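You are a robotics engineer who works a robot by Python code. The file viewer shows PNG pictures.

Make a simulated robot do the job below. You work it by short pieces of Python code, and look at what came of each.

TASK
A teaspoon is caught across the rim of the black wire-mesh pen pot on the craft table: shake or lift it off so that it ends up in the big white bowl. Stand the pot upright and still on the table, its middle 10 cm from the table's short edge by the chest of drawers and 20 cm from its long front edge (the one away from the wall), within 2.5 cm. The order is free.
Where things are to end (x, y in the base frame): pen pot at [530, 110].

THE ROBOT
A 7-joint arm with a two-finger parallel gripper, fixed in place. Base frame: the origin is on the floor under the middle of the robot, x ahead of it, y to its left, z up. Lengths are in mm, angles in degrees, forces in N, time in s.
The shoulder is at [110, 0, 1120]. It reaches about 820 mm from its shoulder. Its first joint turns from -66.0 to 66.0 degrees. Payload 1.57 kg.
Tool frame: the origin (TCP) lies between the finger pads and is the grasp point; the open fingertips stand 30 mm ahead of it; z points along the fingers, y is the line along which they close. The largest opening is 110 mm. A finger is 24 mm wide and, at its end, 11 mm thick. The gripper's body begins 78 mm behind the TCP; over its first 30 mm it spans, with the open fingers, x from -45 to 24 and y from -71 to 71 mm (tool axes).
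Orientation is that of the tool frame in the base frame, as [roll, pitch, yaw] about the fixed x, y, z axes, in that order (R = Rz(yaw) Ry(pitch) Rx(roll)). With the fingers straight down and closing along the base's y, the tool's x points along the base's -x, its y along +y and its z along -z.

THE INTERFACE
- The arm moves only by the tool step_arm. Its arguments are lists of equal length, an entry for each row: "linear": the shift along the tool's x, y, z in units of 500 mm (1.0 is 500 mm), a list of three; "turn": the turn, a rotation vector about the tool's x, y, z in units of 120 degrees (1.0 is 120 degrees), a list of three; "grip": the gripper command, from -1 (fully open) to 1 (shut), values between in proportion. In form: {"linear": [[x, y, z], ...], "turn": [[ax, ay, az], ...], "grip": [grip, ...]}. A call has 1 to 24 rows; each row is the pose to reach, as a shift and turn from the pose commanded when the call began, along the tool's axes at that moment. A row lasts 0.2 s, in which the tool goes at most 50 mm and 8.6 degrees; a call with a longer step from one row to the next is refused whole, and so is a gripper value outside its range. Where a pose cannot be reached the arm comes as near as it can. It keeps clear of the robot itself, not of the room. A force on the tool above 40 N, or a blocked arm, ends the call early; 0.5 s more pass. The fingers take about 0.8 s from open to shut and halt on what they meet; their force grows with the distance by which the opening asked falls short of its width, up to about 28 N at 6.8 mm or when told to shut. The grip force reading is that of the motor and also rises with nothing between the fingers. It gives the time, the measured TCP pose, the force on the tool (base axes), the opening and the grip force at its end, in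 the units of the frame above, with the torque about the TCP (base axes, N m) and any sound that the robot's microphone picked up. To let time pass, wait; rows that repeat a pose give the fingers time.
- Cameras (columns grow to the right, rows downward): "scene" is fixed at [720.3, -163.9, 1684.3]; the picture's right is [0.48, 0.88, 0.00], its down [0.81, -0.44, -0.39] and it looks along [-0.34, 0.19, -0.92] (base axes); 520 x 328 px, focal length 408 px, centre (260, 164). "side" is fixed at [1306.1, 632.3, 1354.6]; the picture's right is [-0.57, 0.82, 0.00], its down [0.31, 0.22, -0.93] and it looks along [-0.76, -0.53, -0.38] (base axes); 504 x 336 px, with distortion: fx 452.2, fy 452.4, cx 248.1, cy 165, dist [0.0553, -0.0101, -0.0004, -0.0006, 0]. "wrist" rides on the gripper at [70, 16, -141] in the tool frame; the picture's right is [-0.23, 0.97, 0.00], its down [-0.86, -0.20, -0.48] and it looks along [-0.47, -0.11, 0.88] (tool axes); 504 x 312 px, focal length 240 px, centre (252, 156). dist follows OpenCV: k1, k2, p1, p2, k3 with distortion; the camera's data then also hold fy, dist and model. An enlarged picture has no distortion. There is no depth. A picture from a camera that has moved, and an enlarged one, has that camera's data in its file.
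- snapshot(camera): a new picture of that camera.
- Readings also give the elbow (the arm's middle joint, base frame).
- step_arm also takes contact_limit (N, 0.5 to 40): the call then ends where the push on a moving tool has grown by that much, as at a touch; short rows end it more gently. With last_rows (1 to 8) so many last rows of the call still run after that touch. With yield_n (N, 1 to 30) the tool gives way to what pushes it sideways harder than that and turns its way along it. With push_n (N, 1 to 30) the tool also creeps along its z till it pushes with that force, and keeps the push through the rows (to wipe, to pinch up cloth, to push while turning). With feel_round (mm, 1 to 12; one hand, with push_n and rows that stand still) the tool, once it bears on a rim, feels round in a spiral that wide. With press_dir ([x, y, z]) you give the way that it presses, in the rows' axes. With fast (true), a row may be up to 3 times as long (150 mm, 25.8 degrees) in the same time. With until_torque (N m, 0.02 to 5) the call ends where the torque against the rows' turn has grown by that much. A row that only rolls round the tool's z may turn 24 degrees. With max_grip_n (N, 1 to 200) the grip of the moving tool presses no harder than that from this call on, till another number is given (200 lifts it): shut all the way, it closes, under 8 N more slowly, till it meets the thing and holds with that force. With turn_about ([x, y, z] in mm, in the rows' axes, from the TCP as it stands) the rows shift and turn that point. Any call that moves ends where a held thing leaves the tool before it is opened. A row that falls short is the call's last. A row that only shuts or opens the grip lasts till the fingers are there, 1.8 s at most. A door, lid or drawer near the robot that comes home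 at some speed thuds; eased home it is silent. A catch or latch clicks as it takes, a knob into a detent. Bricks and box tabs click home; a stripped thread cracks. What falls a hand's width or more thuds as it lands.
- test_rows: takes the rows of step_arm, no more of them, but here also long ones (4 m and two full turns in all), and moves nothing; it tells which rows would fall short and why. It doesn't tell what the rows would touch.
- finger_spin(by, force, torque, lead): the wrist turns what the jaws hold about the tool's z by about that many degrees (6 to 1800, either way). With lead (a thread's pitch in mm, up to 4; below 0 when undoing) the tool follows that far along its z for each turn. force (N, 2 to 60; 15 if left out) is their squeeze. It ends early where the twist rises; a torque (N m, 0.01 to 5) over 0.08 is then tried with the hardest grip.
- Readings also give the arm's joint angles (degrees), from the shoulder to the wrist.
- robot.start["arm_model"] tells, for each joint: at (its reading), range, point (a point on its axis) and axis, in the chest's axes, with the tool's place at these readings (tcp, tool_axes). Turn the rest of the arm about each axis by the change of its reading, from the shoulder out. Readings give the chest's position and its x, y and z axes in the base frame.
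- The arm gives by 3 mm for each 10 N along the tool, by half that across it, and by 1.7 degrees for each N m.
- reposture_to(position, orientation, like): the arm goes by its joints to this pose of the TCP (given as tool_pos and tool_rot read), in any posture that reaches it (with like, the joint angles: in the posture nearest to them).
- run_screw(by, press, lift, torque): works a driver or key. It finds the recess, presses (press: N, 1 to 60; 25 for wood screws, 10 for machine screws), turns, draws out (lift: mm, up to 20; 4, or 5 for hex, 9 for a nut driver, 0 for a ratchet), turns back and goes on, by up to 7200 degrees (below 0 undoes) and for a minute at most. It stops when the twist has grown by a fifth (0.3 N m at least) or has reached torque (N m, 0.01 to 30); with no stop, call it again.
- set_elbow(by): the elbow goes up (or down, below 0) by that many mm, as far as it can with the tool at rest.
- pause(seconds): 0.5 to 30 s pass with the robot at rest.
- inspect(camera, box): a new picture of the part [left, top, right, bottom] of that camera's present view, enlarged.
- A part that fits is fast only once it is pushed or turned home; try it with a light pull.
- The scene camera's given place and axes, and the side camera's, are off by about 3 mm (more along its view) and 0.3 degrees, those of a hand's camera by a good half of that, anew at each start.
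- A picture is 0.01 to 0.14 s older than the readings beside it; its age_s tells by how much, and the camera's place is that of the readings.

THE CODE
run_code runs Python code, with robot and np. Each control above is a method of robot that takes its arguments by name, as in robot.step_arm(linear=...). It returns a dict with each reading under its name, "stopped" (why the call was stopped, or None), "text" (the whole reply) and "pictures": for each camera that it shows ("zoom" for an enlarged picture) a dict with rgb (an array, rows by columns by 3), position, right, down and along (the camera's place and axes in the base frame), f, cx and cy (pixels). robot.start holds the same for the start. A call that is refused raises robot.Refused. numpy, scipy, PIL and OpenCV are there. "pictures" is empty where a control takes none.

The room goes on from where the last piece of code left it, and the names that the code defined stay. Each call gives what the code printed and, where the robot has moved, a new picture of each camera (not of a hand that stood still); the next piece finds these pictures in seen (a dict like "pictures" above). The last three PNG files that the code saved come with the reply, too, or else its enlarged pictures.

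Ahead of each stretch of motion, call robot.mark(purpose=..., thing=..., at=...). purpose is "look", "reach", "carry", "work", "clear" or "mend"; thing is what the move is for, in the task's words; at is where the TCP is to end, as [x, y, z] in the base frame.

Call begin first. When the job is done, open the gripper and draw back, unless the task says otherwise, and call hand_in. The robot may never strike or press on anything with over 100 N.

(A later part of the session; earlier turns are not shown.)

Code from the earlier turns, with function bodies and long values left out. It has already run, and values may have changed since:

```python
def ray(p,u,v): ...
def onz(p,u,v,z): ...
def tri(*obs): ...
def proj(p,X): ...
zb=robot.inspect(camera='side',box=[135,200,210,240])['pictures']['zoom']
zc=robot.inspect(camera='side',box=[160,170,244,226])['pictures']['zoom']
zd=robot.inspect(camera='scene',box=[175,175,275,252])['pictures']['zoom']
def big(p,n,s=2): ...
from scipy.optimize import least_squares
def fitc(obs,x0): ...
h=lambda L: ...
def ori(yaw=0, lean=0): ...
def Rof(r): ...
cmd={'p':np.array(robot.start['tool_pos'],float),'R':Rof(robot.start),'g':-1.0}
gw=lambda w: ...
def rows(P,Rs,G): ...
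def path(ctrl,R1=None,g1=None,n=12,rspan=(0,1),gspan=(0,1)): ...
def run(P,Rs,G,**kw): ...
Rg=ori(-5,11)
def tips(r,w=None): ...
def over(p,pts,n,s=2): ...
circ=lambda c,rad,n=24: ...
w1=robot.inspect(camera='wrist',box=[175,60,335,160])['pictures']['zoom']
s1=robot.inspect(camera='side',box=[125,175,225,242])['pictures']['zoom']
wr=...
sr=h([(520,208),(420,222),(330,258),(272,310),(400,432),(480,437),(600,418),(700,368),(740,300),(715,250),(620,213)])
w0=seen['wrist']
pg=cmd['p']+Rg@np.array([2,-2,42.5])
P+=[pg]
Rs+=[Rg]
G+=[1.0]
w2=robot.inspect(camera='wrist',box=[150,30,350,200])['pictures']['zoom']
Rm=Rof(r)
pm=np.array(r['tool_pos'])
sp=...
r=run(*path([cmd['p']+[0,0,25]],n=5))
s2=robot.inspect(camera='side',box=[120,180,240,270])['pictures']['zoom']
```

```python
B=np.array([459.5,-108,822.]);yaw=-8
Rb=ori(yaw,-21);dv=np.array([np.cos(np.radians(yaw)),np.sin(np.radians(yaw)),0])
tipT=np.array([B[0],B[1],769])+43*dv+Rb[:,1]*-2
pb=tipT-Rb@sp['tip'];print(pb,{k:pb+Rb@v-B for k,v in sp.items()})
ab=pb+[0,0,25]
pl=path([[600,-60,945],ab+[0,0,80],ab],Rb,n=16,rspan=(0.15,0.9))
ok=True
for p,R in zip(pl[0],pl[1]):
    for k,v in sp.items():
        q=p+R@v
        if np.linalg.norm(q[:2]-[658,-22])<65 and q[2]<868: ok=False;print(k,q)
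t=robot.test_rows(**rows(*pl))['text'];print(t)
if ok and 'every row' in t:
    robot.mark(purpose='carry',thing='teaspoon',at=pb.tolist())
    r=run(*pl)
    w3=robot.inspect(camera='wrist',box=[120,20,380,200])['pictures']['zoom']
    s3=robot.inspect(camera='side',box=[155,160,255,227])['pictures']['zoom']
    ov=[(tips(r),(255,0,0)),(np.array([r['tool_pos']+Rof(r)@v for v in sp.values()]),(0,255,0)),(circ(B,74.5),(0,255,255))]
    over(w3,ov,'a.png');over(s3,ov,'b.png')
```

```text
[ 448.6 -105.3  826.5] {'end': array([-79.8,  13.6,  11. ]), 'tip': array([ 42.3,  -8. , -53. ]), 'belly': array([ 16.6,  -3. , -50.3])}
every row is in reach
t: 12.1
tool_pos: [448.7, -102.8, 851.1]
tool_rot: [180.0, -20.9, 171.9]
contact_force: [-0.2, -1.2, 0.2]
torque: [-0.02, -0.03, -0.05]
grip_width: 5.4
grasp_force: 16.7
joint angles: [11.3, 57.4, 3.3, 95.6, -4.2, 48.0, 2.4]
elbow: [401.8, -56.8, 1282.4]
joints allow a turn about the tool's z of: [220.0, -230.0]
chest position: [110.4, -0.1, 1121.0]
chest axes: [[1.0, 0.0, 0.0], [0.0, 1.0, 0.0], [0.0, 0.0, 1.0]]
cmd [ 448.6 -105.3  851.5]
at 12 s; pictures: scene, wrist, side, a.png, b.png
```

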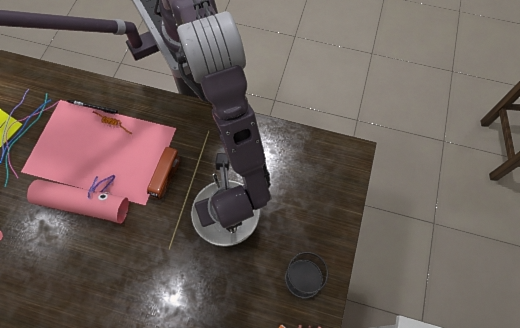

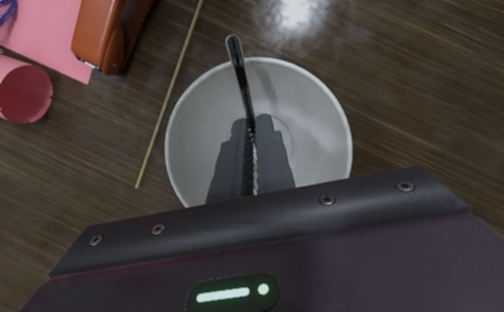

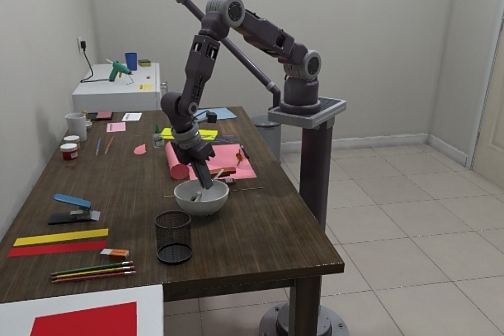

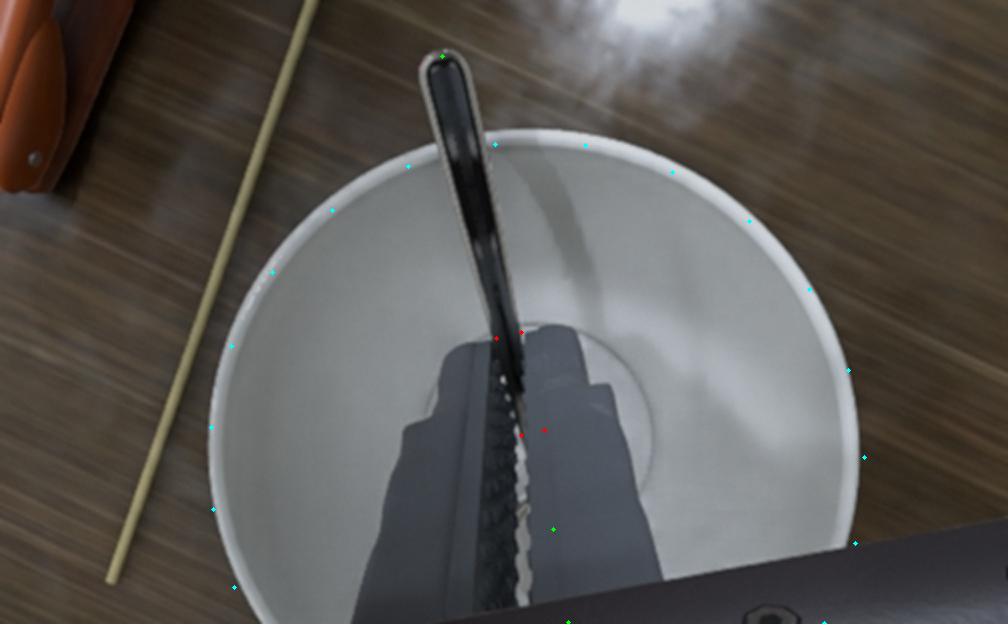

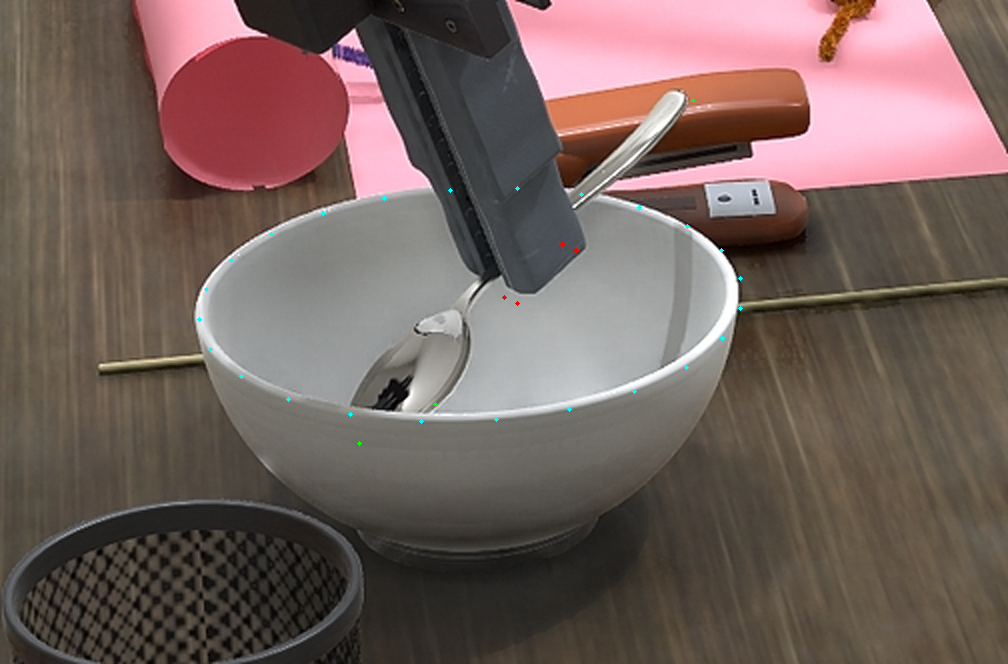

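```python
tg=cmd['p']+[-2,-2,-29]
robot.mark(purpose='carry',thing='teaspoon',at=tg.tolist())
r=run(*path([tg],n=10),contact_limit=2.0)
w3=robot.inspect(camera='wrist',box=[120,10,380,200])['pictures']['zoom']
s3=robot.inspect(camera='side',box=[155,160,255,227])['pictures']['zoom']
ov=[(tips(r),(255,0,0)),(np.array([r['tool_pos']+Rof(r)@v for v in sp.values()]),(0,255,0)),(circ(B,74.5),(0,255,255))]
over(w3,ov,'a.png');over(s3,ov,'b.png')
```

```text
t: 14.5
tool_pos: [446.2, -105.4, 828.0]
tool_rot: [179.9, -20.7, 171.9]
contact_force: [-0.7, 1.0, -0.5]
torque: [-0.01, 0.05, 0.0]
grip_width: 5.3
grasp_force: 16.0
joint angles: [11.4, 60.6, 3.0, 95.2, -4.4, 45.1, 2.3]
elbow: [410.8, -59.0, 1261.9]
joints allow a turn about the tool's z of: [220.0, -220.0]
chest position: [110.4, -0.1, 1121.0]
chest axes: [[1.0, 0.0, 0.0], [0.0, 1.0, 0.0], [0.0, 0.0, 1.0]]
stopped in row 9: the force on the tool changed by as much as was asked; the commanded pose now lies on the row's line, as far along as the tool got
cmd [ 446.2 -105.4  828. ]
at 14 s; pictures: scene, wrist, side, a.png, b.png
```

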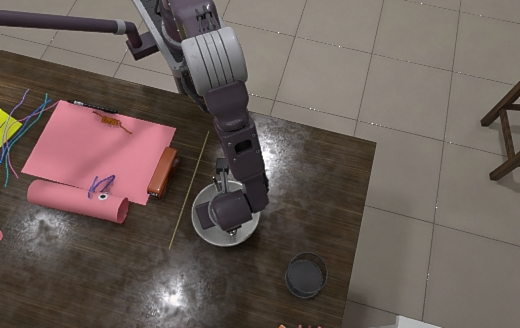

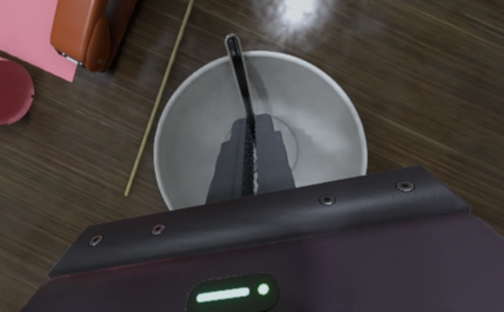

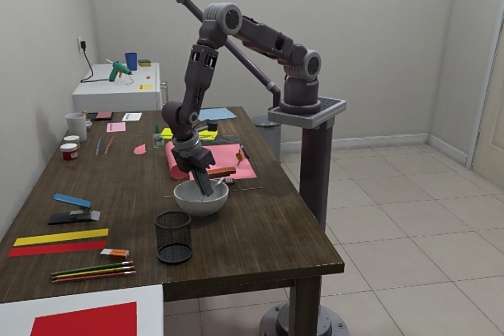

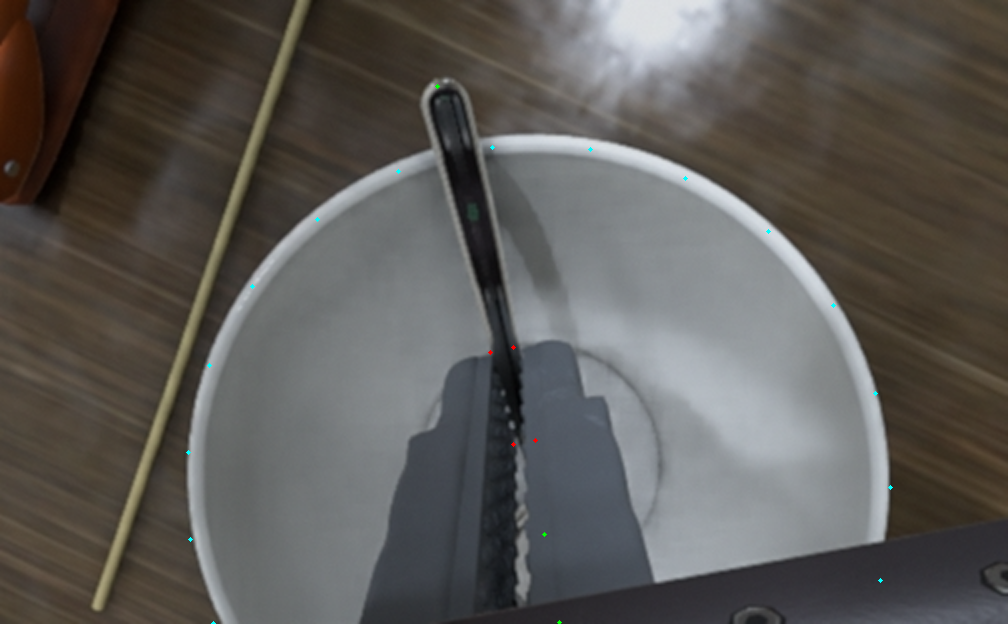

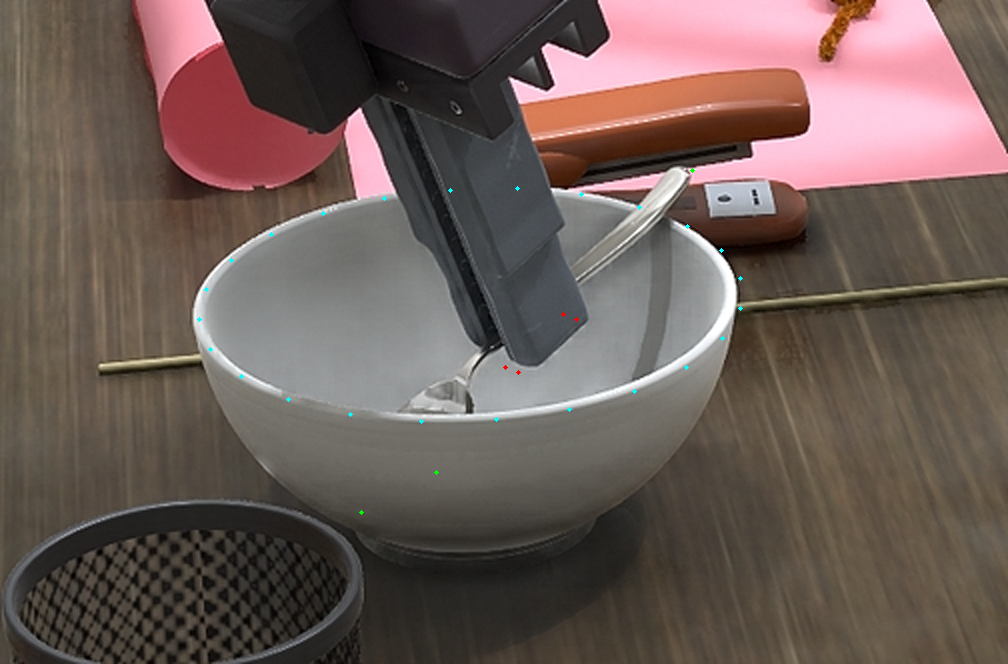

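```python
up=cmd['p']+[25,0,68]
robot.mark(purpose='clear',thing='teaspoon',at=up.tolist())
cmd['g']=gw(26)
P,Rs,G=path([up],n=6)
r=run([cmd['p']]+P,[cmd['R']]+Rs,[gw(26)]+G)
w3=robot.inspect(camera='wrist',box=[120,10,380,200])['pictures']['zoom']
s3=robot.inspect(camera='side',box=[145,165,255,270])['pictures']['zoom']
big(w3,'a.png');big(s3,'b.png')
```

```text
t: 16.5
tool_pos: [473.4, -104.5, 896.8]
tool_rot: [179.9, -21.1, 172.1]
contact_force: [0.2, 0.0, 0.4]
torque: [-0.01, 0.0, 0.0]
grip_width: 26.4
grasp_force: 0.0
joint angles: [11.6, 54.2, 4.4, 88.4, -4.2, 58.5, 2.6]
elbow: [392.7, -55.9, 1297.2]
joints allow a turn about the tool's z of: [210.0, -230.0]
chest position: [110.4, -0.1, 1121.0]
chest axes: [[1.0, 0.0, 0.0], [0.0, 1.0, 0.0], [0.0, 0.0, 1.0]]
cmd [ 471.2 -105.4  896. ]
at 16 s; pictures: scene, wrist, side, a.png, b.png
```

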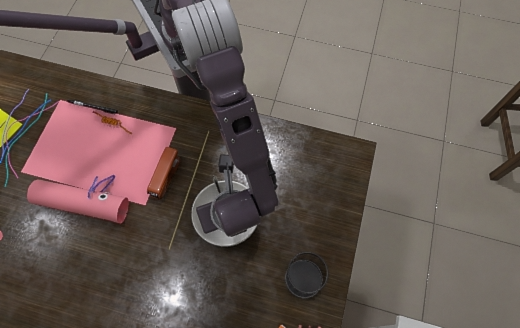

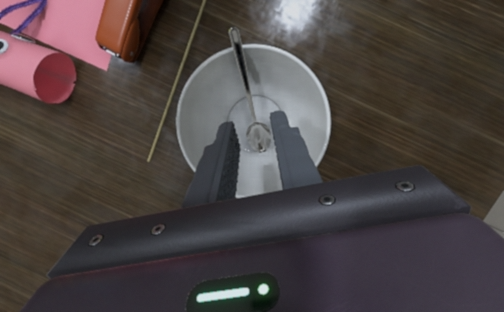

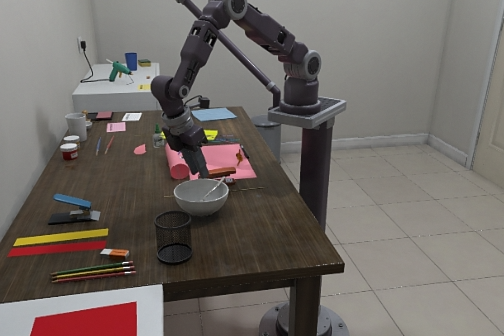

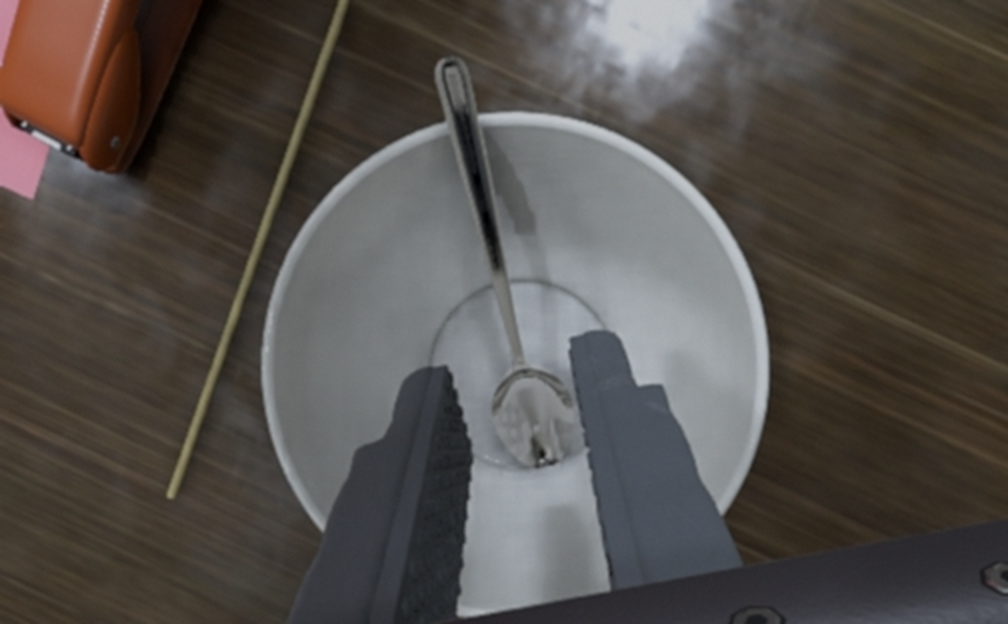

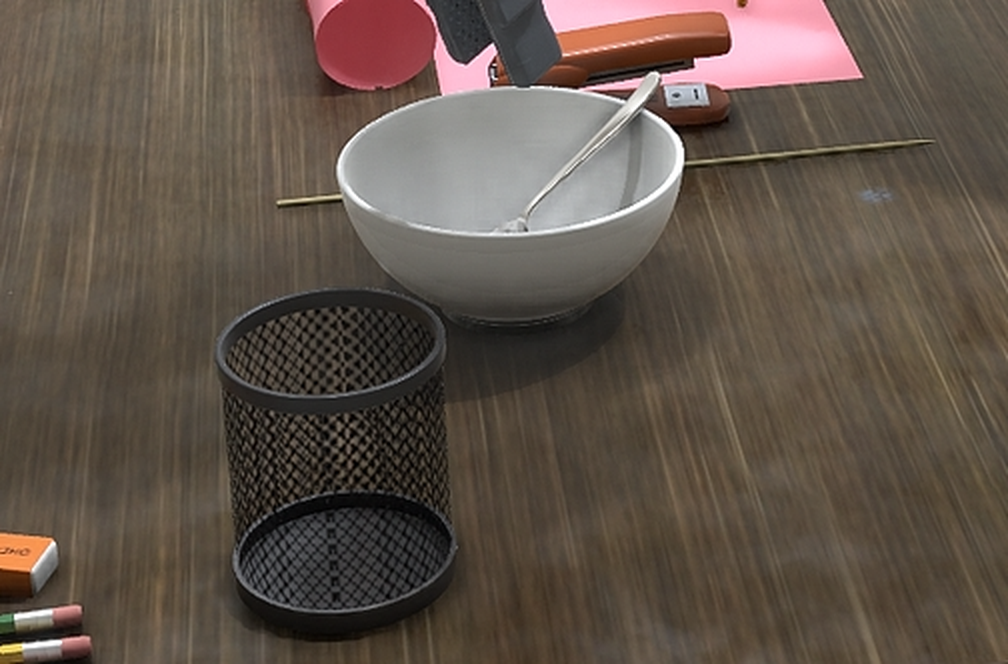

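```python
pp=np.array([656.5,-23.5,828.]);Rp=ori(0,0)
pl=path([[530,-80,945],[656.5,-23.5,945],[656.5,-23.5,945],[656.5,-23.5,915],pp],Rp,-1.0,n=20,rspan=(0,0.55),gspan=(0.05,0.4))
ok=True
for p in pl[0]:
    d=np.linalg.norm(p[:2]-pp[:2]);print(p,round(d,1))
    if 5<d<120 and p[2]<892: ok=False
t=robot.test_rows(**rows(*pl))['text'];print(t,ok)
if ok and 'every row' in t:
    robot.mark(purpose='reach',thing='pen pot',at=pp.tolist())
    r=run(*pl)
    s3=robot.inspect(camera='side',box=[120,170,240,275])['pictures']['zoom'];big(s3,'b.png')
    w3=robot.inspect(camera='wrist',box=[120,20,380,210])['pictures']['zoom'];big(w3,'a.png')
```

```text
[ 473.  -104.6  897.5] 200.6
[ 478.8 -102.1  901.7] 194.3
[488.9 -97.7 908. ] 183.3
[503.9 -91.1 915.3] 166.9
[523.4 -82.6 922.7] 145.6
[546.3 -72.5 929.3] 120.6
[570.6 -61.7 934.3] 94.0
[594.1 -51.2 937.1] 68.3
[614.7 -42.1 937.5] 45.8
[630.9 -34.9 935.1] 28.0
[642.5 -29.8 929.7] 15.4
[649.7 -26.5 921.2] 7.5
[653.7 -24.8 909.7] 3.1
[655.5 -23.9 895.8] 1.1
[656.2 -23.6 880.3] 0.3
[656.5 -23.5 864.6] 0.1
[656.5 -23.5 850.1] 0.0
[656.5 -23.5 838.3] 0.0
[656.5 -23.5 830.7] 0.0
[656.5 -23.5 828. ] 0.0
every row is in reach True
t: 20.8
tool_pos: [656.5, -24.0, 826.6]
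tool_rot: [-179.8, -0.4, -179.9]
contact_force: [-0.5, 1.0, -0.6]
torque: [0.0, -0.01, -0.02]
grip_width: 110.2
grasp_force: 0.0
joint angles: [0.8, 74.3, 8.4, 52.5, -10.1, 54.1, 7.4]
elbow: [442.1, -3.0, 1189.0]
joints allow a turn about the tool's z of: [180.0, -210.0]
chest position: [110.4, -0.1, 1121.0]
chest axes: [[1.0, 0.0, 0.0], [0.0, 1.0, 0.0], [0.0, 0.0, 1.0]]
cmd [656.5 -23.5 828. ]
at 21 s; pictures: scene, wrist, side, b.png, a.png
```

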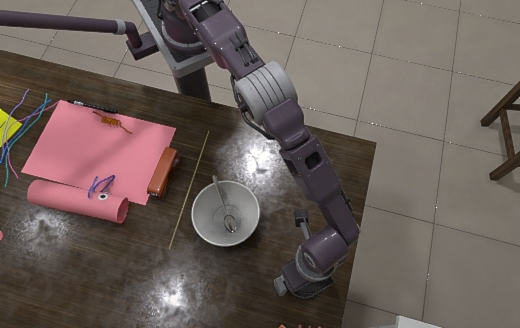

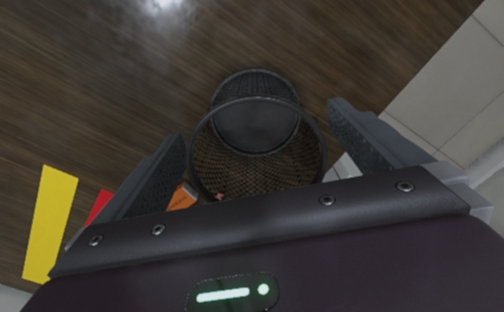

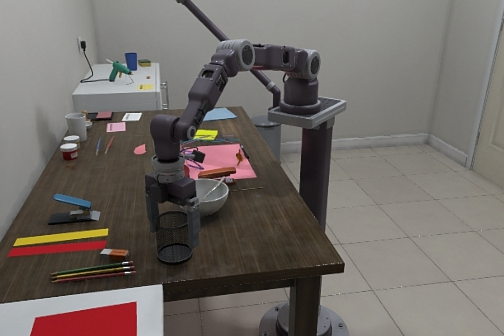

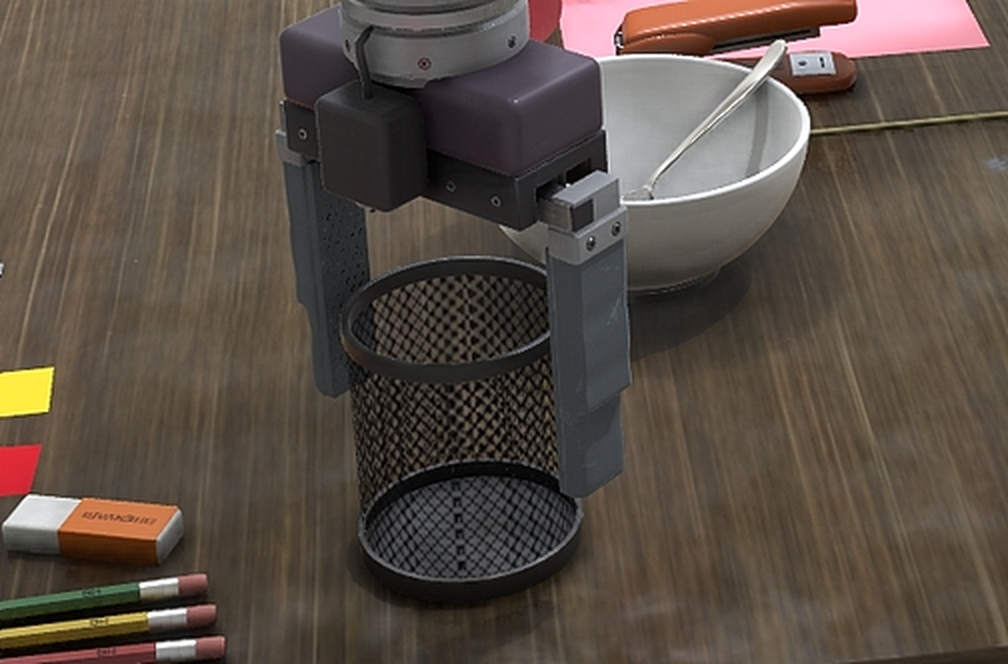

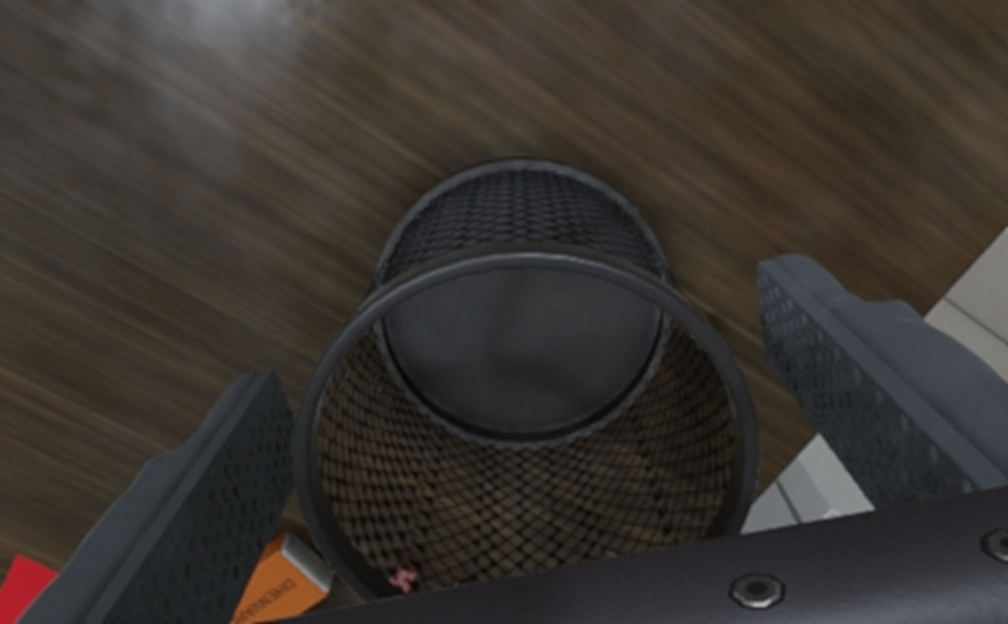

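```python
pts=np.array([onz(w3,u/2,v/2,850)[:2] for u,v in [(520,260),(400,292),(325,370),(305,460),(345,570),(640,283),(720,355),(747,440),(735,510)]])
s=least_squares(lambda x:np.linalg.norm(pts-x[:2],axis=1)-x[2],[657,-23,40]);print(s.x)
if np.linalg.norm(s.x[:2]-pp[:2])<5:
    robot.mark(purpose='reach',thing='pen pot',at=pp.tolist())
    r=run([cmd['p']],[cmd['R']],[1.0],max_grip_n=12)
    s3=robot.inspect(camera='side',box=[120,170,240,275])['pictures']['zoom'];big(s3,'b.png')
    w3=robot.inspect(camera='wrist',box=[120,20,380,210])['pictures']['zoom'];big(w3,'a.png')
```

```text
[656.2 -21.4  38.4]
t: 23.0
tool_pos: [656.7, -23.8, 826.6]
tool_rot: [-179.8, -0.4, -179.9]
contact_force: [0.0, -0.1, -0.1]
mean force: [-0.13, 0.0, -0.12]
torque: [0.0, 0.01, 0.02]
grip_width: 79.0
grasp_force: 11.3
joint angles: [0.8, 74.3, 8.4, 52.5, -10.1, 54.1, 7.4]
elbow: [441.9, -0.1, 1186.9]
joints allow a turn about the tool's z of: [180.0, -210.0]
chest position: [110.4, -0.1, 1121.0]
chest axes: [[1.0, 0.0, 0.0], [0.0, 1.0, 0.0], [0.0, 0.0, 1.0]]
cmd [656.5 -23.5 828. ]
at 23 s; pictures: scene, wrist, side, b.png, a.png
```

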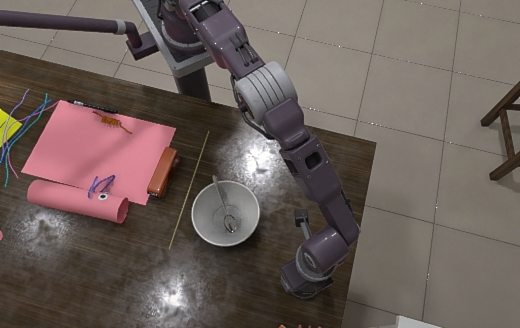

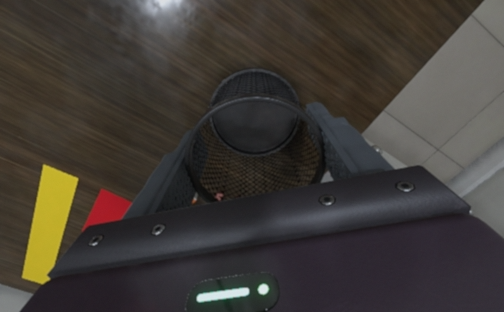

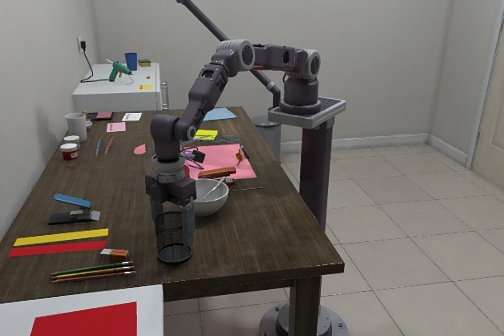

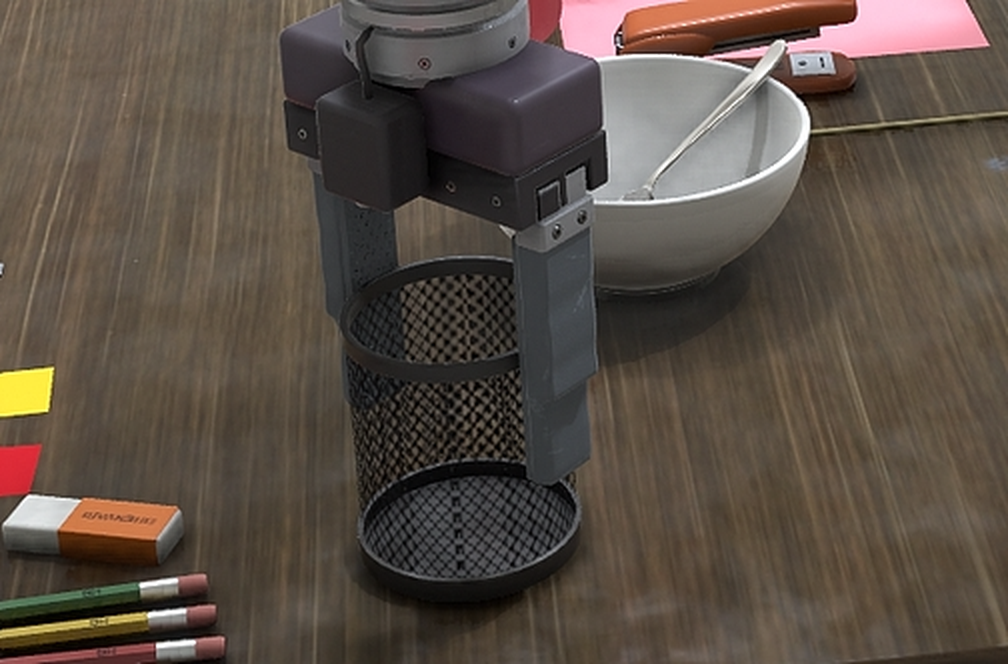

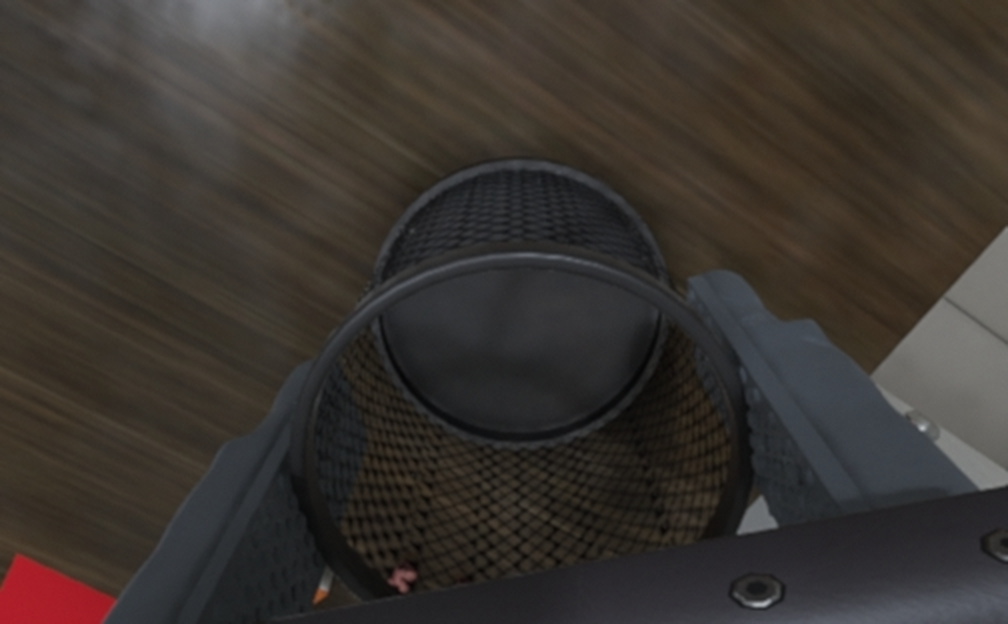

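```python
T=np.array([530,109.5,828.])
robot.mark(purpose='carry',thing='pen pot',at=T.tolist())
r=run(*path([cmd['p']+[0,0,50],T+[0,0,55],T+[0,0,7]],n=14))
if not r['stopped'] and r['grip_width']>75:
    p0=cmd['p'].copy();P=[p0+[0,0,-2.5*i] for i in range(1,6)]
    r=run(P,[cmd['R']]*5,[1.0]*5,contact_limit=2.5)
s3=robot.inspect(camera='side',box=[190,170,310,275])['pictures']['zoom'];big(s3,'b.png')
w3=robot.inspect(camera='wrist',box=[120,20,380,210])['pictures']['zoom'];big(w3,'a.png')
```

```text
t: 26.0
tool_pos: [530.2, 108.9, 834.8]
tool_rot: [-179.8, -0.4, -179.9]
contact_force: [-0.8, 1.0, -0.6]
torque: [0.0, 0.01, 0.01]
grip_width: 79.0
grasp_force: 11.5
joint angles: [-20.3, 57.5, 0.6, 95.8, -1.1, 27.0, 21.5]
elbow: [389.1, 107.8, 1277.5]
joints allow a turn about the tool's z of: [200.0, -250.0]
chest position: [110.4, -0.1, 1121.0]
chest axes: [[1.0, 0.0, 0.0], [0.0, 1.0, 0.0], [0.0, 0.0, 1.0]]
cmd [530.  109.5 835. ]
t: 27.6
tool_pos: [529.1, 107.9, 827.2]
tool_rot: [-179.9, -0.3, -179.9]
contact_force: [0.3, -0.5, -0.6]
torque: [0.03, -0.02, 0.02]
grip_width: 77.4
grasp_force: 11.1
joint angles: [-20.2, 58.8, 0.6, 95.5, -1.0, 26.0, 21.4]
elbow: [394.5, 105.6, 1268.7]
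joints allow a turn about the tool's z of: [200.0, -250.0]
chest position: [110.4, -0.1, 1121.0]
chest axes: [[1.0, 0.0, 0.0], [0.0, 1.0, 0.0], [0.0, 0.0, 1.0]]
stopped in row 5: the force on the tool changed by as much as was asked; the commanded pose now lies on the row's line, as far along as the tool got
cmd [529.1 107.9 827.2]
at 28 s; pictures: scene, wrist, side, b.png, a.png
```

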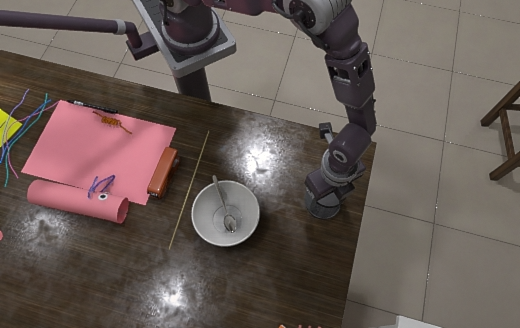

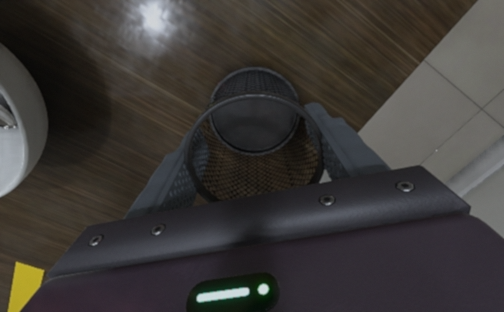

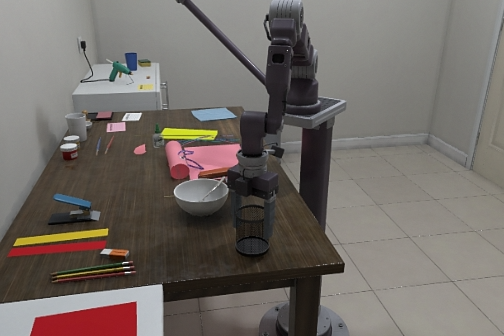

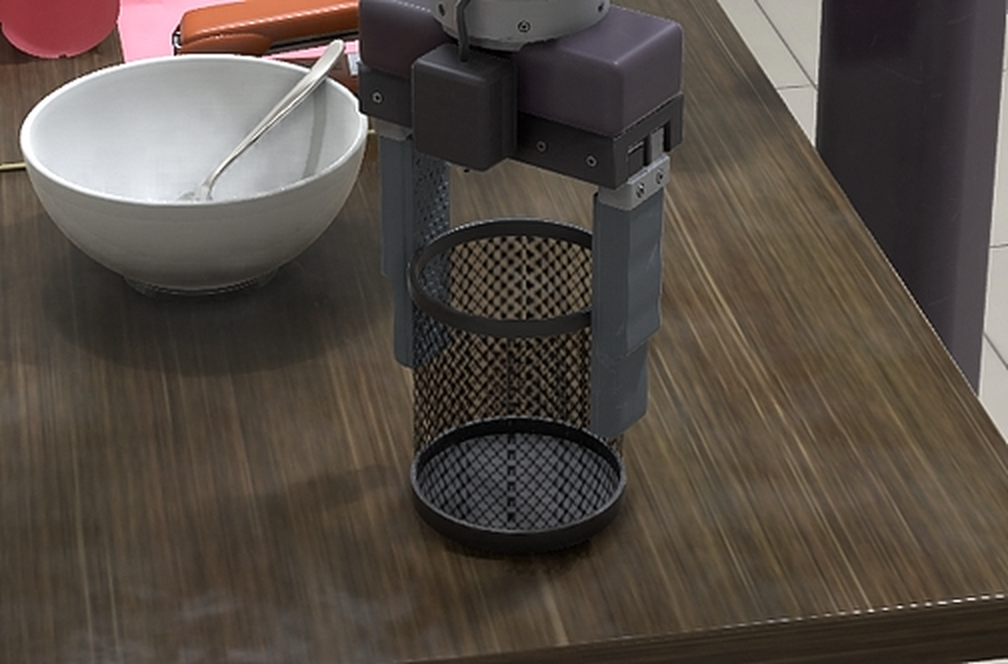

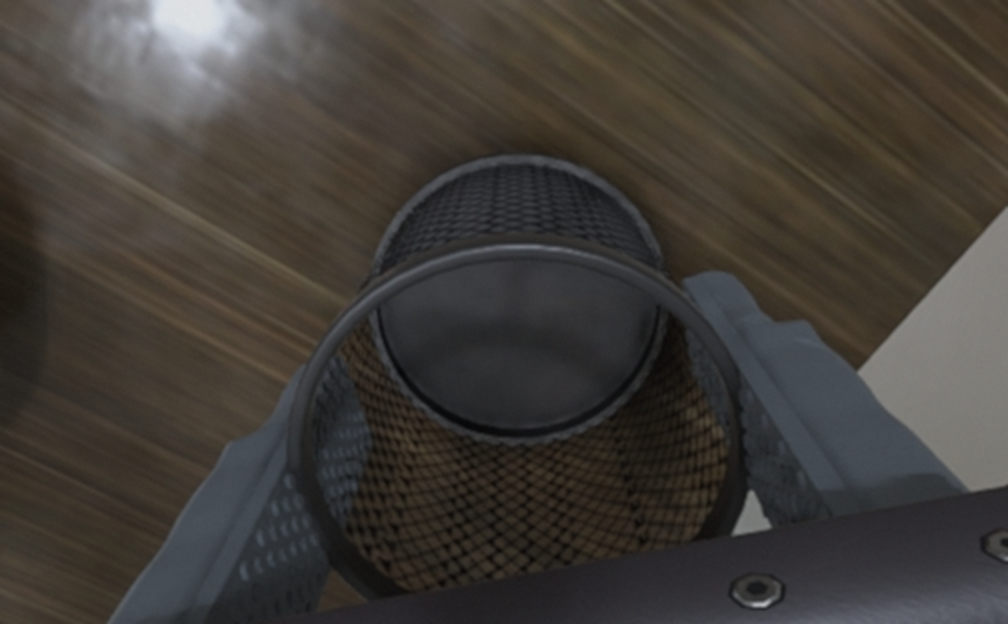

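```python
up=cmd['p']+[0,0,150]
robot.mark(purpose='clear',thing='pen pot',at=up.tolist())
cmd['g']=-1.0
P,Rs,G=path([up],n=9)
r=run([cmd['p']]+P,[cmd['R']]+Rs,[-1.0]+G)
s4=robot.inspect(camera='side',box=[165,170,300,265])['pictures']['zoom']
w4=robot.inspect(camera='wrist',box=[170,15,320,110])['pictures']['zoom']
c4=robot.inspect(camera='scene',box=[175,130,385,262])['pictures']['zoom']
ov=[(circ([530,110,850],39.3),(0,255,255))]
over(w4,ov,'a.png');over(s4,ov,'b.png');over(c4,ov,'c.png')
```

```text
t: 30.5
tool_pos: [530.5, 109.0, 975.8]
tool_rot: [-179.9, -0.3, -179.9]
contact_force: [-0.2, -0.5, -1.0]
torque: [0.0, 0.01, -0.02]
grip_width: 109.8
grasp_force: 0.0
joint angles: [-19.8, 39.9, 1.4, 93.5, -1.1, 46.8, 21.6]
elbow: [331.2, 82.3, 1361.3]
joints allow a turn about the tool's z of: [190.0, -250.0]
chest position: [110.4, -0.1, 1121.0]
chest axes: [[1.0, 0.0, 0.0], [0.0, 1.0, 0.0], [0.0, 0.0, 1.0]]
cmd [529.1 107.9 977.2]
at 31 s; pictures: scene, wrist, side, a.png, b.png, c.png
```

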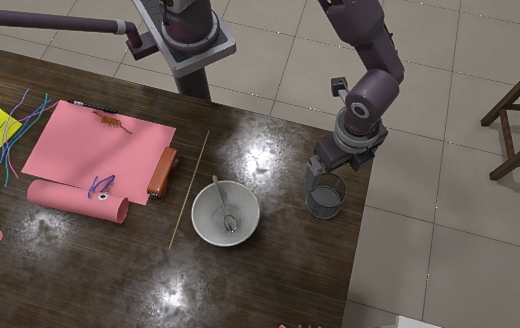

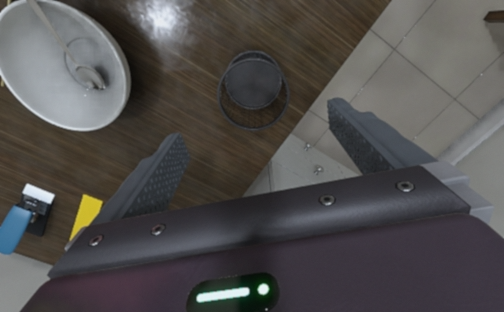

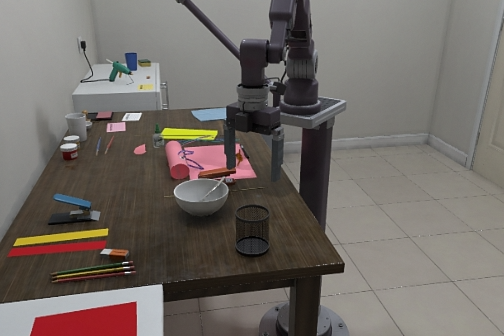

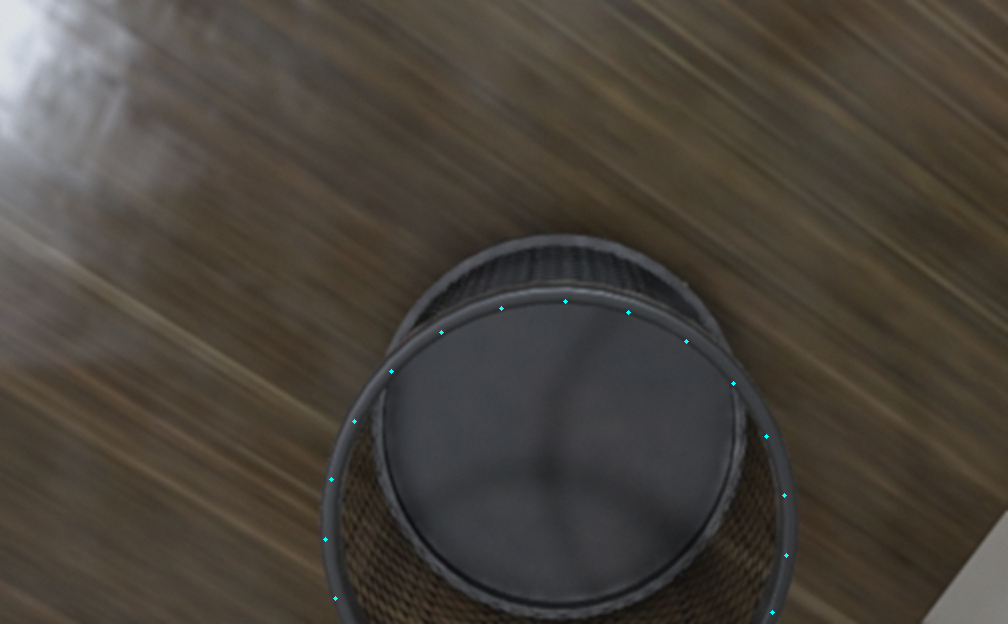

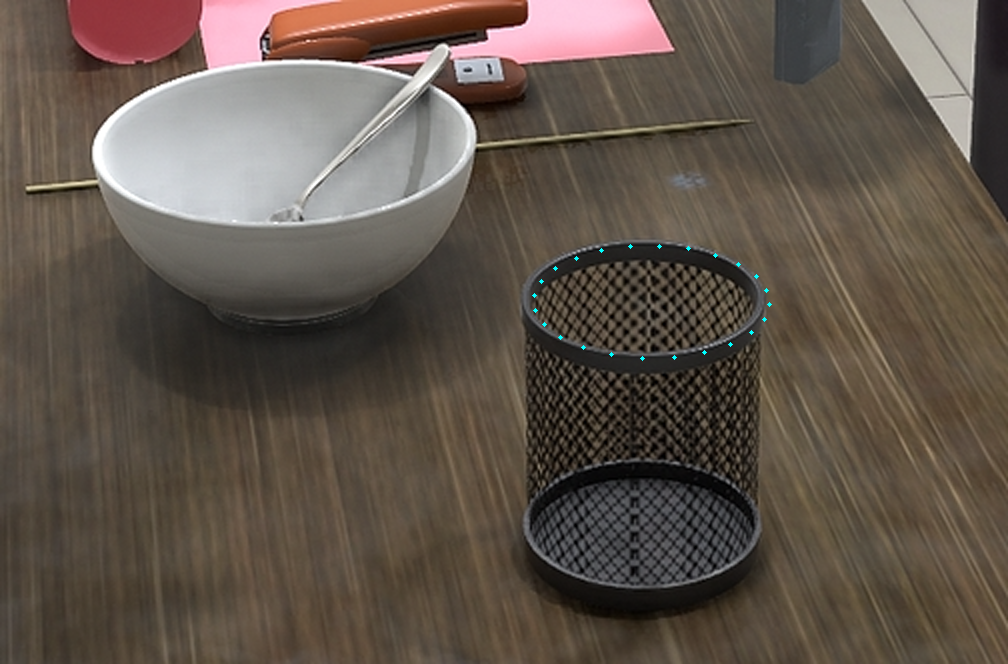

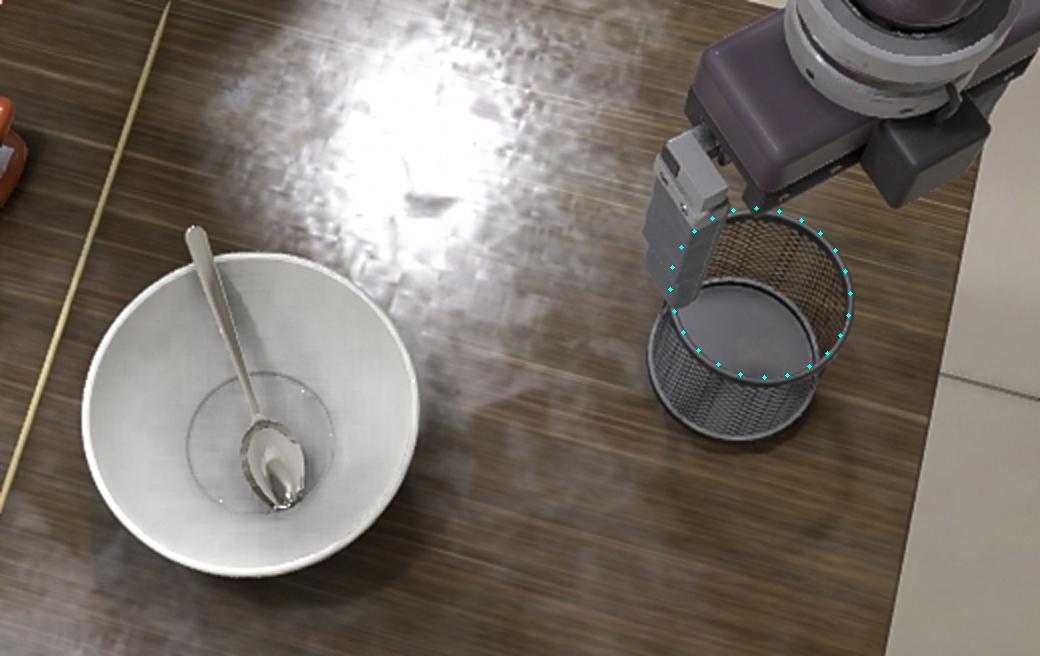

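Request:
hand_in()

```text
Handed in.
```

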